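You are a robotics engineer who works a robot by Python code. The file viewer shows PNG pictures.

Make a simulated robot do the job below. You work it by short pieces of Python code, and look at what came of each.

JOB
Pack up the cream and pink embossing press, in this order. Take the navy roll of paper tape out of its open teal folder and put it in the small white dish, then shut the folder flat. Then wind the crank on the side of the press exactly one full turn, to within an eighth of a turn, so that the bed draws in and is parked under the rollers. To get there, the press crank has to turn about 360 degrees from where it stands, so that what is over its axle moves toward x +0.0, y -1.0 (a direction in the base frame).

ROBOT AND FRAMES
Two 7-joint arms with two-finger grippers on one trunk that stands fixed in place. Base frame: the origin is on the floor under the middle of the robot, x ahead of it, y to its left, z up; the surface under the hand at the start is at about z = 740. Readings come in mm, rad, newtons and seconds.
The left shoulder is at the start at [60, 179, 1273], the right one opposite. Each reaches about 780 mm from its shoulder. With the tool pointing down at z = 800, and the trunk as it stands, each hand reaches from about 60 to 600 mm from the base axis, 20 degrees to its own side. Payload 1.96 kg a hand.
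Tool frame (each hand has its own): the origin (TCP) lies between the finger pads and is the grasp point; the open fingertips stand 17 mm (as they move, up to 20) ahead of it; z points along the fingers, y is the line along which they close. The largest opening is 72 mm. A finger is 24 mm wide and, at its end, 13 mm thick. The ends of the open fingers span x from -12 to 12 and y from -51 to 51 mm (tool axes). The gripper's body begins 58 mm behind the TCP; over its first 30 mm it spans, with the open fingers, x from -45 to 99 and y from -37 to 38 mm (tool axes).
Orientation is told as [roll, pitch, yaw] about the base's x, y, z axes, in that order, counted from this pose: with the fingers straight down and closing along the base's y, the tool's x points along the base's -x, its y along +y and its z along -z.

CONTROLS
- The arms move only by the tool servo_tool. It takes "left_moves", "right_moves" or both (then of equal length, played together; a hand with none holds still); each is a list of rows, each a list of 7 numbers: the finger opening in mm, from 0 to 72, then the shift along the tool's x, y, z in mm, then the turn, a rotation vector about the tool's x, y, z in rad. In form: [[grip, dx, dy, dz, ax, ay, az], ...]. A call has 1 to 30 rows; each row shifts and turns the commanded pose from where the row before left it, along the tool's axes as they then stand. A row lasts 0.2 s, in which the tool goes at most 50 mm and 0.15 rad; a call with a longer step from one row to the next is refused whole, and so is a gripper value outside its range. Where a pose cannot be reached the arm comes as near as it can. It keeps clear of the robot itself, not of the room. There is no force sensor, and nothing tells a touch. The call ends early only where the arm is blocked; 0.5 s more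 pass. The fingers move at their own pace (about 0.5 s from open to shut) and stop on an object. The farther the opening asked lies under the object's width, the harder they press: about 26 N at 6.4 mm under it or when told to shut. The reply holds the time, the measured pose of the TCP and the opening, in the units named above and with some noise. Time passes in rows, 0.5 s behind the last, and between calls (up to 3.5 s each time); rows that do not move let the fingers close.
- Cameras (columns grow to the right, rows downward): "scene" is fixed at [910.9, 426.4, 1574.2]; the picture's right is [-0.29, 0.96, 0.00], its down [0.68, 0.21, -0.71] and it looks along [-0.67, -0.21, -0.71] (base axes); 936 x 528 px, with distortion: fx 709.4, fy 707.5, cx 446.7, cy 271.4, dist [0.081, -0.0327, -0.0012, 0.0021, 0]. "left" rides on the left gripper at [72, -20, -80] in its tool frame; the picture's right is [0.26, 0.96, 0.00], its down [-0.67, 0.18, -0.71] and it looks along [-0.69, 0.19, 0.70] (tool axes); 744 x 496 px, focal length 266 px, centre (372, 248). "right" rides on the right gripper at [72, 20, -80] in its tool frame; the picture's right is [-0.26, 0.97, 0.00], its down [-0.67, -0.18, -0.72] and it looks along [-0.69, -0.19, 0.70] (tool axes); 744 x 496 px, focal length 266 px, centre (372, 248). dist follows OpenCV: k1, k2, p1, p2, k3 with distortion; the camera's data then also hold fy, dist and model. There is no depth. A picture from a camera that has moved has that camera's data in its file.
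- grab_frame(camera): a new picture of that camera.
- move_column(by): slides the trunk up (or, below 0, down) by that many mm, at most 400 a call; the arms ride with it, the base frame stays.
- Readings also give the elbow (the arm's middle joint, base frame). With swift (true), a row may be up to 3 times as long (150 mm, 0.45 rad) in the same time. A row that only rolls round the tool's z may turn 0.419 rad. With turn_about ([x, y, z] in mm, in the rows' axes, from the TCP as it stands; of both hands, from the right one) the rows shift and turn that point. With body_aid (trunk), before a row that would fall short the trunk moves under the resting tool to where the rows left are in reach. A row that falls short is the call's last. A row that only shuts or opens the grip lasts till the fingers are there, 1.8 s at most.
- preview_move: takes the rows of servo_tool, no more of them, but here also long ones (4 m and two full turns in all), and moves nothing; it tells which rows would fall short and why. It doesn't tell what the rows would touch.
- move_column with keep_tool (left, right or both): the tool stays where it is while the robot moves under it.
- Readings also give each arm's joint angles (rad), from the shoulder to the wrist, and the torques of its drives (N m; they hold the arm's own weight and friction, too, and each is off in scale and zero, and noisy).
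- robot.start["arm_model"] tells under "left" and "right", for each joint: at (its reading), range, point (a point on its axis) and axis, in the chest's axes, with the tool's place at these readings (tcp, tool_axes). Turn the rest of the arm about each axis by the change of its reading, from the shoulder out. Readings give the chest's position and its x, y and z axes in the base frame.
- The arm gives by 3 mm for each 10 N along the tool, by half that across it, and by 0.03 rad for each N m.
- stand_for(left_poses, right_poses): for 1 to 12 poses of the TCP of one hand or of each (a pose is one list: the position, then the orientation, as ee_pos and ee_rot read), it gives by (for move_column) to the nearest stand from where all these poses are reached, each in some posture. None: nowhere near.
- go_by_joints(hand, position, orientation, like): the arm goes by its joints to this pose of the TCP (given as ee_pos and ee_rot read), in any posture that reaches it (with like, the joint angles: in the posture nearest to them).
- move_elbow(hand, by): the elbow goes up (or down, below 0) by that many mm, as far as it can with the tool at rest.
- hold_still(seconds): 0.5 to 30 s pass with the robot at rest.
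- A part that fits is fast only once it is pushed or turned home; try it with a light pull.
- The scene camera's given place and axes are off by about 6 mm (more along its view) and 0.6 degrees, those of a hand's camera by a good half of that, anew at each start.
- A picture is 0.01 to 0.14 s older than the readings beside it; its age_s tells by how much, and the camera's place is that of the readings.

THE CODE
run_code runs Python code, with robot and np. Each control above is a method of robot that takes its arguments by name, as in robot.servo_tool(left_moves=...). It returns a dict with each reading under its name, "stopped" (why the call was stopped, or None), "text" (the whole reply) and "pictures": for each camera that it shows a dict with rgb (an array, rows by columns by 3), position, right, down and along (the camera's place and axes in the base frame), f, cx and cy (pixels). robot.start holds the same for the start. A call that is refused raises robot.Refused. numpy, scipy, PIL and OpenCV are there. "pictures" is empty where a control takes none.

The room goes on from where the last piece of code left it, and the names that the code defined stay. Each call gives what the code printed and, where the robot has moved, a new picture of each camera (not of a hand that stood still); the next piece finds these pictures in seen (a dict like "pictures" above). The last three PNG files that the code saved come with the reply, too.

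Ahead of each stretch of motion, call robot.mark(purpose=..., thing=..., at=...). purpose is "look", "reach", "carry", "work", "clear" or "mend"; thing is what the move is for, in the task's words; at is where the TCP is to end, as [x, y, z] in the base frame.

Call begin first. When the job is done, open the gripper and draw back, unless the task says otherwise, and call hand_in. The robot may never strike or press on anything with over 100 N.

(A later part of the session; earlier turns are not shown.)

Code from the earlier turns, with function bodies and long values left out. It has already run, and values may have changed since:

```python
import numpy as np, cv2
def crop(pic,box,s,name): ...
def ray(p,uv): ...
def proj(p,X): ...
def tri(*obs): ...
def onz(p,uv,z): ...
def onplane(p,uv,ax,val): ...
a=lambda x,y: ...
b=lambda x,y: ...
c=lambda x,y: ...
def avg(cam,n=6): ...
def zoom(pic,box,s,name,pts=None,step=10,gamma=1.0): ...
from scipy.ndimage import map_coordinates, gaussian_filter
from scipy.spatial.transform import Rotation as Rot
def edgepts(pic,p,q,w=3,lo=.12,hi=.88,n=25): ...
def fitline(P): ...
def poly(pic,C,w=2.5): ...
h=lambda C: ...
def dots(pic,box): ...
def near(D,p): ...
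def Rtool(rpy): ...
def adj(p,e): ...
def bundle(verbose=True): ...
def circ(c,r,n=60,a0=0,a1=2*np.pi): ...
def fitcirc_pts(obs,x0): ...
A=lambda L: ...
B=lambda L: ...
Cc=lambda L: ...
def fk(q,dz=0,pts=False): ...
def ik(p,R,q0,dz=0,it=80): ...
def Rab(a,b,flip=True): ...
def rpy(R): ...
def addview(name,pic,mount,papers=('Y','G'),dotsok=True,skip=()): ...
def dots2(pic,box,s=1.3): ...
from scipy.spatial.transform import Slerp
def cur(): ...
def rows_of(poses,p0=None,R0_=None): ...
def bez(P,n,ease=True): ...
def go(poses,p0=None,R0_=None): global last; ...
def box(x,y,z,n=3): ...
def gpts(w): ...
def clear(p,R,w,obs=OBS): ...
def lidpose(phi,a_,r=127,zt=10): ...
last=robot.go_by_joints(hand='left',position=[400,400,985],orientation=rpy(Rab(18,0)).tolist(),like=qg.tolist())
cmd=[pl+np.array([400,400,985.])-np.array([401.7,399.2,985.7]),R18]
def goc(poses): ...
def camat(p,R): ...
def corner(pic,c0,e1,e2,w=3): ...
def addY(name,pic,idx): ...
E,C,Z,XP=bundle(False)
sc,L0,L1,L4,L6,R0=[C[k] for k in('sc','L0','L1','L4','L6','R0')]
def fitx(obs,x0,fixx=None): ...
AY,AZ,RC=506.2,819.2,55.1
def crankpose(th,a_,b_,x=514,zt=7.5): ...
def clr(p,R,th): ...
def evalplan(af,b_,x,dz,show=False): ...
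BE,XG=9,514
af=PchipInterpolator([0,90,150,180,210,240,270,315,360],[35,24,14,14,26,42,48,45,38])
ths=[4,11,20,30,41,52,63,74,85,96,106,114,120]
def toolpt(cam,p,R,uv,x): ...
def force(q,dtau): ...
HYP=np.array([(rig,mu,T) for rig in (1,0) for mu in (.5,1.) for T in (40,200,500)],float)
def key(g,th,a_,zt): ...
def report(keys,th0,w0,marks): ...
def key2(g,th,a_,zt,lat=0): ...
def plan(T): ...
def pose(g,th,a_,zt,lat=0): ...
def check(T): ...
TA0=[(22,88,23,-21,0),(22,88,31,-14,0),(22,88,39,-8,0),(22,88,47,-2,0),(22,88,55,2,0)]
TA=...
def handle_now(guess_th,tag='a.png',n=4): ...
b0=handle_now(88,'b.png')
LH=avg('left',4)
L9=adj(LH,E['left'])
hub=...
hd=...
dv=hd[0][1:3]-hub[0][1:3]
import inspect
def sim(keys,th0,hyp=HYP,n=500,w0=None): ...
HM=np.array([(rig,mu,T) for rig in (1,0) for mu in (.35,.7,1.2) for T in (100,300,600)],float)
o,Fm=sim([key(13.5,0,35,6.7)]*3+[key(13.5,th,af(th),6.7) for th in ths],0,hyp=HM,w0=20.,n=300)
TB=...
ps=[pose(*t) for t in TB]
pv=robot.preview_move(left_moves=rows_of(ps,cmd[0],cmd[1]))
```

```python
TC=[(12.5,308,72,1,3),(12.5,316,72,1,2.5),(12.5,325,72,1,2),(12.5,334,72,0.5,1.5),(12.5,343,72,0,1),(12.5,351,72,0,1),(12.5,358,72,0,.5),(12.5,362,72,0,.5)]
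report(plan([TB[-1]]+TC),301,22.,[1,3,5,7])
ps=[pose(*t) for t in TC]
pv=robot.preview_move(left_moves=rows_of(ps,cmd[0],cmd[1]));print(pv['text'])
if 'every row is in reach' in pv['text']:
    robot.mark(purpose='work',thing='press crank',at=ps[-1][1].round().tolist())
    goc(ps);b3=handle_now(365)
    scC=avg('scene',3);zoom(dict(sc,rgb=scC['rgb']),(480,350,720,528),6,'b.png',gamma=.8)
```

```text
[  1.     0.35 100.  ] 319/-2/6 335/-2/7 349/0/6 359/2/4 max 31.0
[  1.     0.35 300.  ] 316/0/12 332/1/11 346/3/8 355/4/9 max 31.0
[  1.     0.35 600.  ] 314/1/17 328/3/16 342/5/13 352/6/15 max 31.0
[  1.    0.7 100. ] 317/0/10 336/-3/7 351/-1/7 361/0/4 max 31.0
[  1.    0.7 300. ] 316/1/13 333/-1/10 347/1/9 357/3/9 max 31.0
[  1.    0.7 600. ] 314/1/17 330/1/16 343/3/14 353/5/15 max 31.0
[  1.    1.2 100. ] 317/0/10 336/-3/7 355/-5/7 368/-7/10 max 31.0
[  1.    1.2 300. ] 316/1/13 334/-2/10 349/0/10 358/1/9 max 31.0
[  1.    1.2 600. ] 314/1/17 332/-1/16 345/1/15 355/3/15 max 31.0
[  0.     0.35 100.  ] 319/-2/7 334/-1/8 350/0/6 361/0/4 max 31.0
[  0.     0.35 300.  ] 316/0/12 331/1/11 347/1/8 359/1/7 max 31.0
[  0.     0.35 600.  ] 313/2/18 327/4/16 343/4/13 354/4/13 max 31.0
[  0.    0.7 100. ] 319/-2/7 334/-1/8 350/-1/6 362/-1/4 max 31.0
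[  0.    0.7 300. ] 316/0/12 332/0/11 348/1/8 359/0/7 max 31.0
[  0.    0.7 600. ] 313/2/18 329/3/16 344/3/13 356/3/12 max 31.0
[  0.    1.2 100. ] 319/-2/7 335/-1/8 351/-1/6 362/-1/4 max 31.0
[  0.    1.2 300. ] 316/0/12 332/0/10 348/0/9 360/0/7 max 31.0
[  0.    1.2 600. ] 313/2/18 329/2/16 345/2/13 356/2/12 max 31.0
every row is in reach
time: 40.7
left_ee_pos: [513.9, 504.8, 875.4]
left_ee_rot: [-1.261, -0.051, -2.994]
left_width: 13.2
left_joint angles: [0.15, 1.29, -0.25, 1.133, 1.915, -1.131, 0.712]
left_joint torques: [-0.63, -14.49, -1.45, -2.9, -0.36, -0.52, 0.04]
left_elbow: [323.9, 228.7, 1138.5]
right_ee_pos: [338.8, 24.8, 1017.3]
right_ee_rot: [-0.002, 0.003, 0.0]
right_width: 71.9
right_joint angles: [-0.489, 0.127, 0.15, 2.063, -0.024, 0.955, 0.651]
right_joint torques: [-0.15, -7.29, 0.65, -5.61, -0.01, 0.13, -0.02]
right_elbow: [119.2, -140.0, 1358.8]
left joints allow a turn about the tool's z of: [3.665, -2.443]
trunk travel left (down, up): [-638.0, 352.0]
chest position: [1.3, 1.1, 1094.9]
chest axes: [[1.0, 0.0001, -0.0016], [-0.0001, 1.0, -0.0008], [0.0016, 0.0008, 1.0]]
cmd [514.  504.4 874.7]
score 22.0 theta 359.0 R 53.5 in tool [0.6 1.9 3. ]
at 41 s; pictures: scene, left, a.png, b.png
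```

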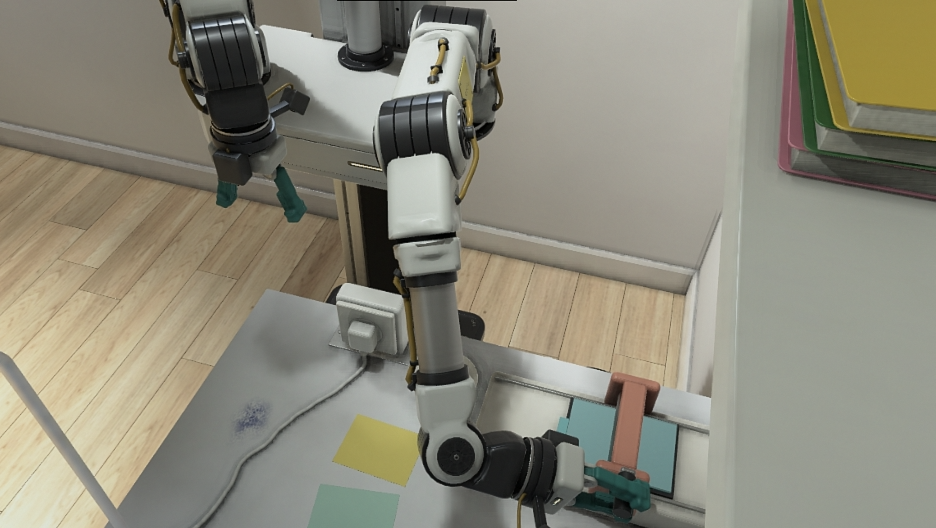

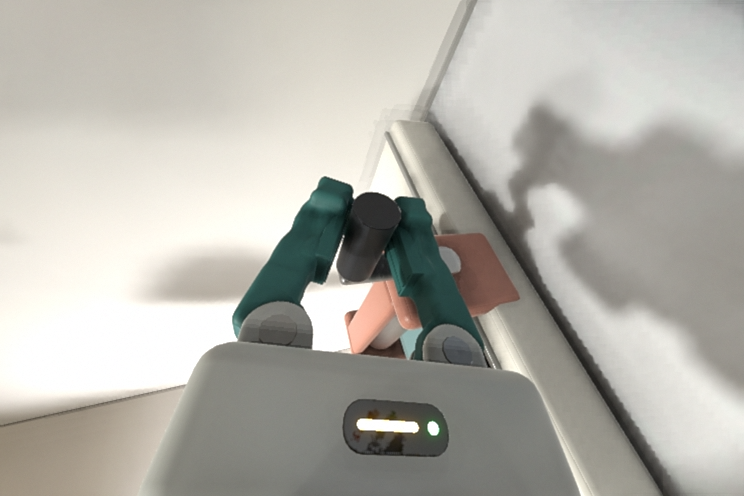

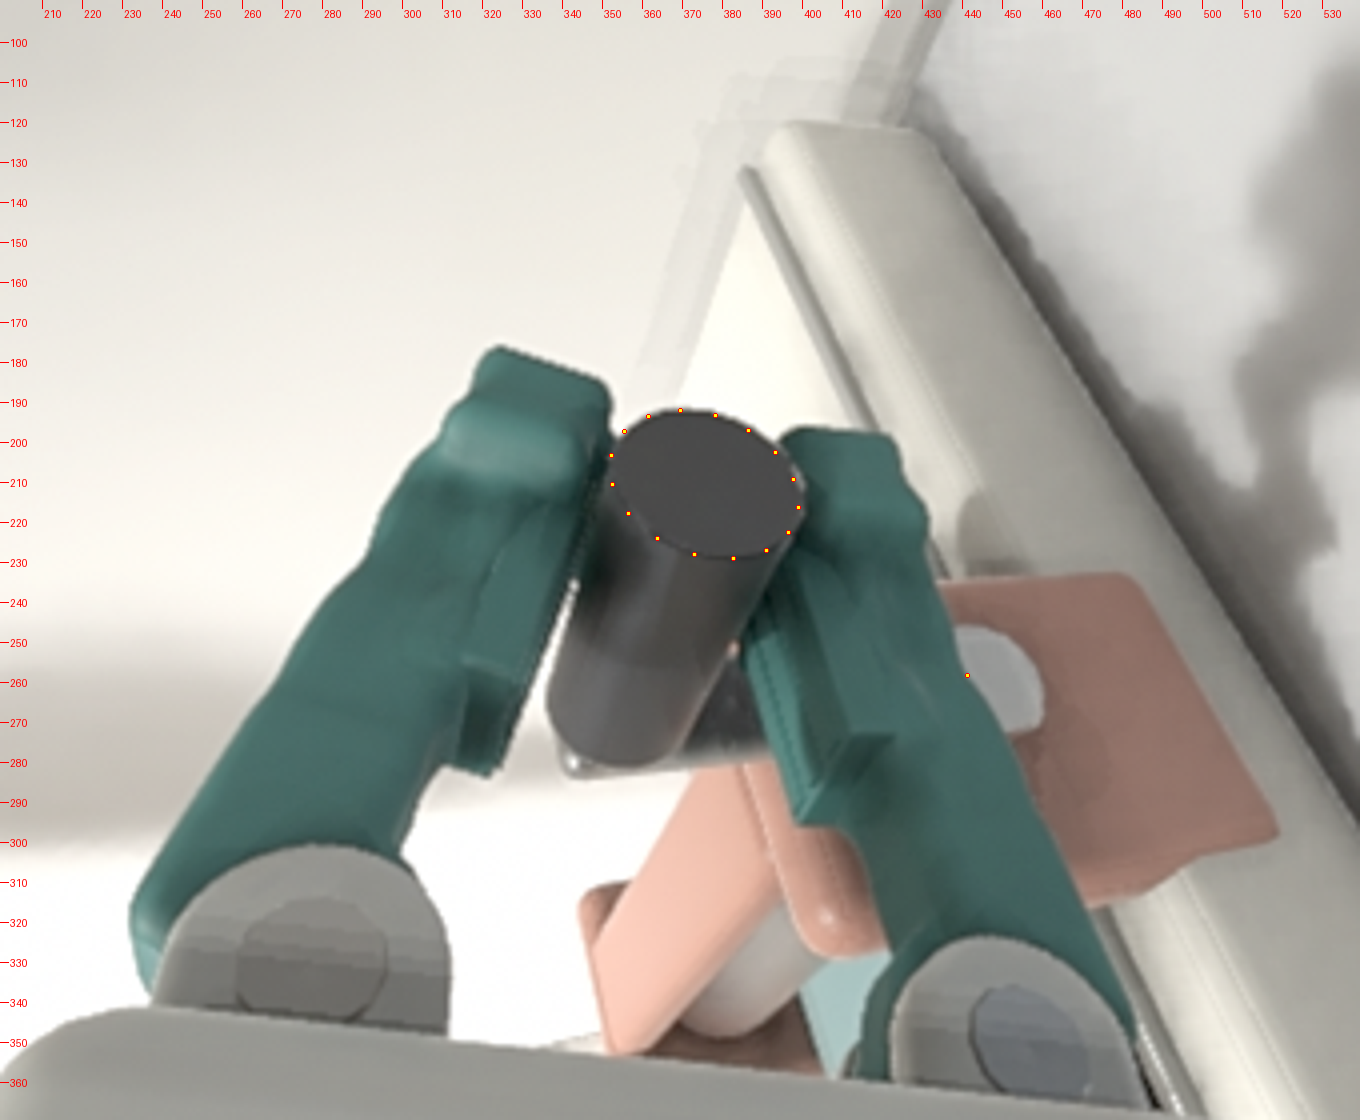

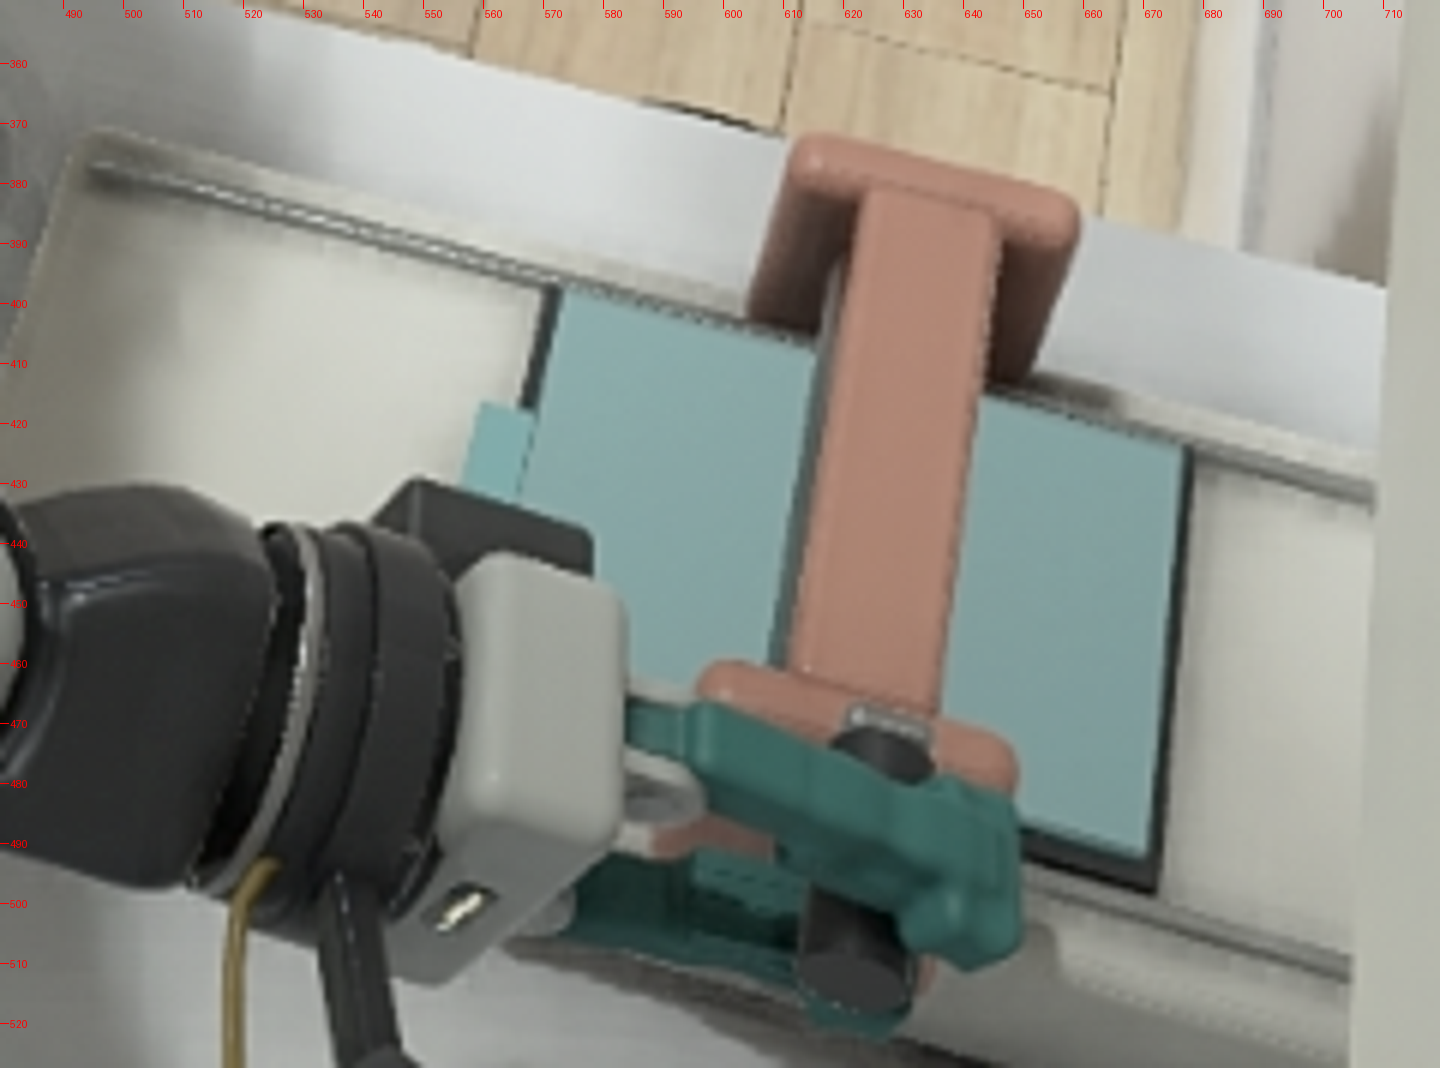

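```python
p0,Rc=cmd[0].copy(),cmd[1];zt_=Rc[:,2];endp=np.array([505,375,975.]);Re=Rab(52,6)
P,t=bez([p0,p0-zt_*70,p0-zt_*110+[0,0,30],endp],8)
sl=Slerp([0,1],Rot.from_matrix([Rc,Re]))
ps=[(42,p0,Rc)]+[(42 if i<2 else 72,p,sl(s**2).as_matrix()) for i,(p,s) in enumerate(zip(P,t))]
pv=robot.preview_move(left_moves=rows_of(ps,cmd[0],cmd[1]));print(pv['text'],P.round(0))
if 'every row is in reach' in pv['text']:
    robot.mark(purpose='clear',thing='press crank',at=endp.tolist())
    goc(ps)
    scC=avg('scene',4);zoom(dict(sc,rgb=scC['rgb']),(560,420,690,528),10,'a.png',gamma=.7,pts=[(620,512.4)])
    LZ=avg('left',4);crop(LZ,(0,0,744,496),2,'b.png')
```

```text
every row is in reach [[517. 488. 881.]
 [520. 468. 890.]
 [523. 446. 903.]
 [523. 425. 919.]
 [522. 407. 936.]
 [517. 392. 952.]
 [511. 382. 966.]
 [505. 375. 975.]]
time: 43.4
left_ee_pos: [505.7, 374.5, 975.3]
left_ee_rot: [-0.91, -0.066, -3.062]
left_width: 71.8
left_joint angles: [0.059, 0.735, -0.058, 1.553, 2.149, -1.154, 0.518]
left_joint torques: [0.29, -14.37, -1.01, -3.68, -0.81, -0.67, 0.07]
left_elbow: [266.4, 190.4, 1273.7]
right_ee_pos: [338.9, 24.7, 1017.3]
right_ee_rot: [-0.002, 0.003, 0.0]
right_width: 71.9
right_joint angles: [-0.487, 0.126, 0.15, 2.059, -0.024, 0.96, 0.649]
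right_joint torques: [-0.16, -7.25, 0.67, -5.21, -0.04, 0.03, -0.01]
right_elbow: [118.0, -141.0, 1357.5]
left joints allow a turn about the tool's z of: [3.491, -2.793]
trunk travel left (down, up): [-638.0, 352.0]
chest position: [2.2, 1.5, 1093.2]
chest axes: [[1.0, 0.0, -0.0016], [0.0, 1.0, -0.0007], [0.0016, 0.0007, 1.0]]
cmd [505. 375. 975.]
at 43 s; pictures: scene, left, a.png, b.png
```

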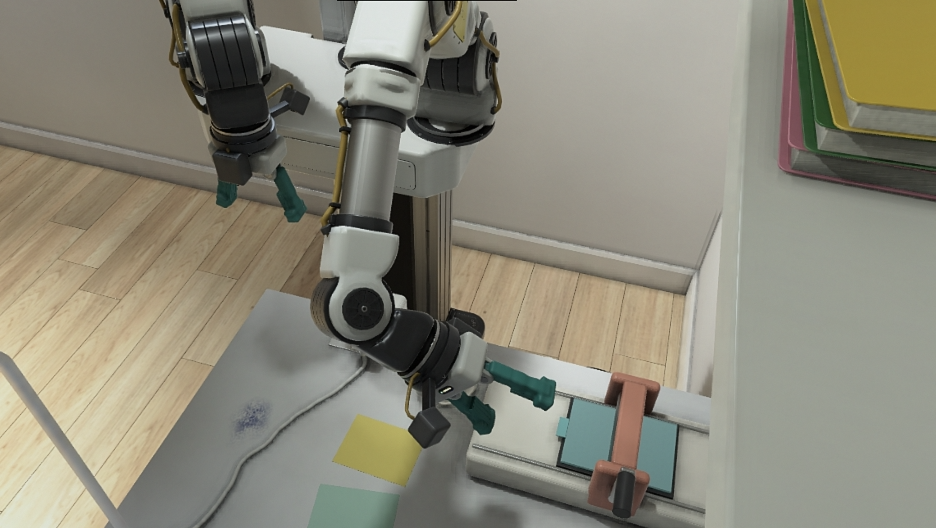

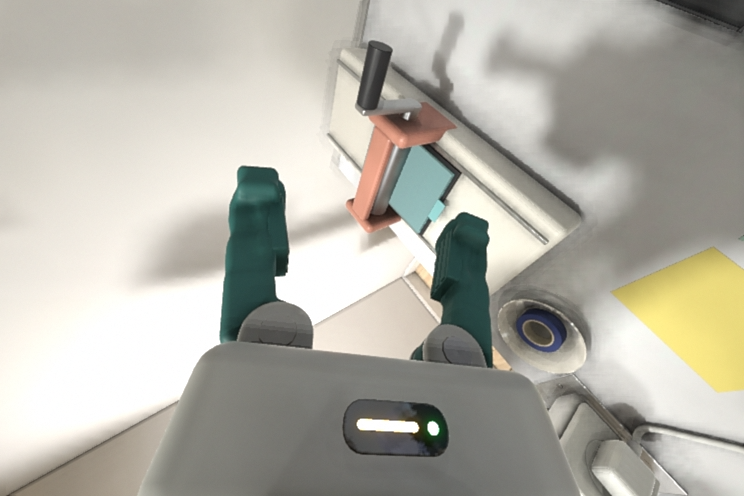

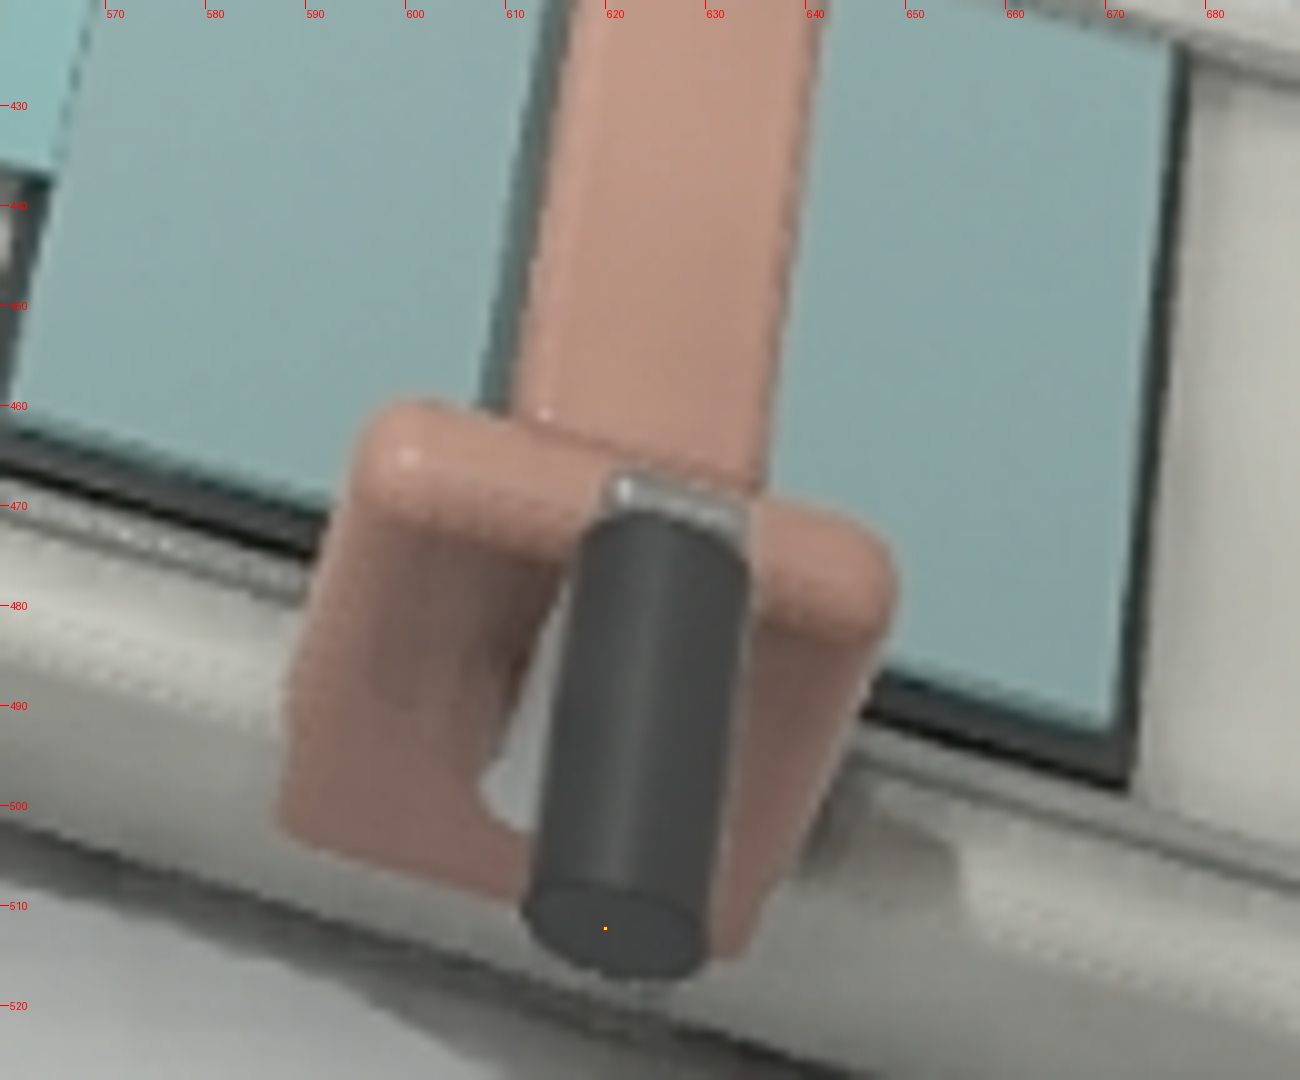

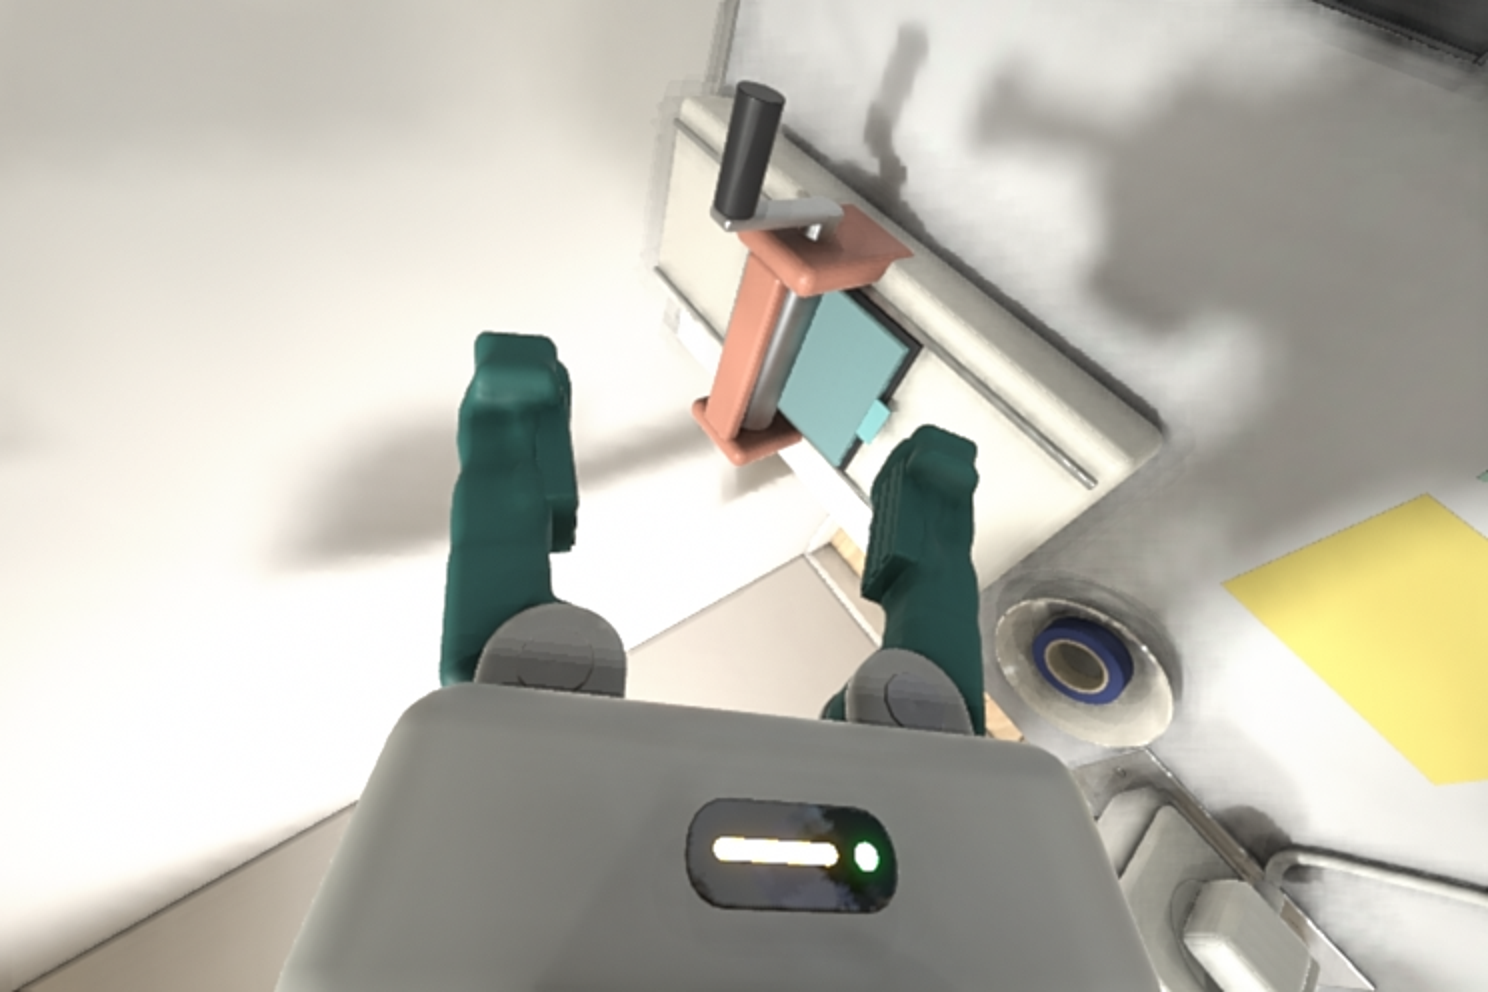

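Request:
hand_in()

```text
Handed in.
```

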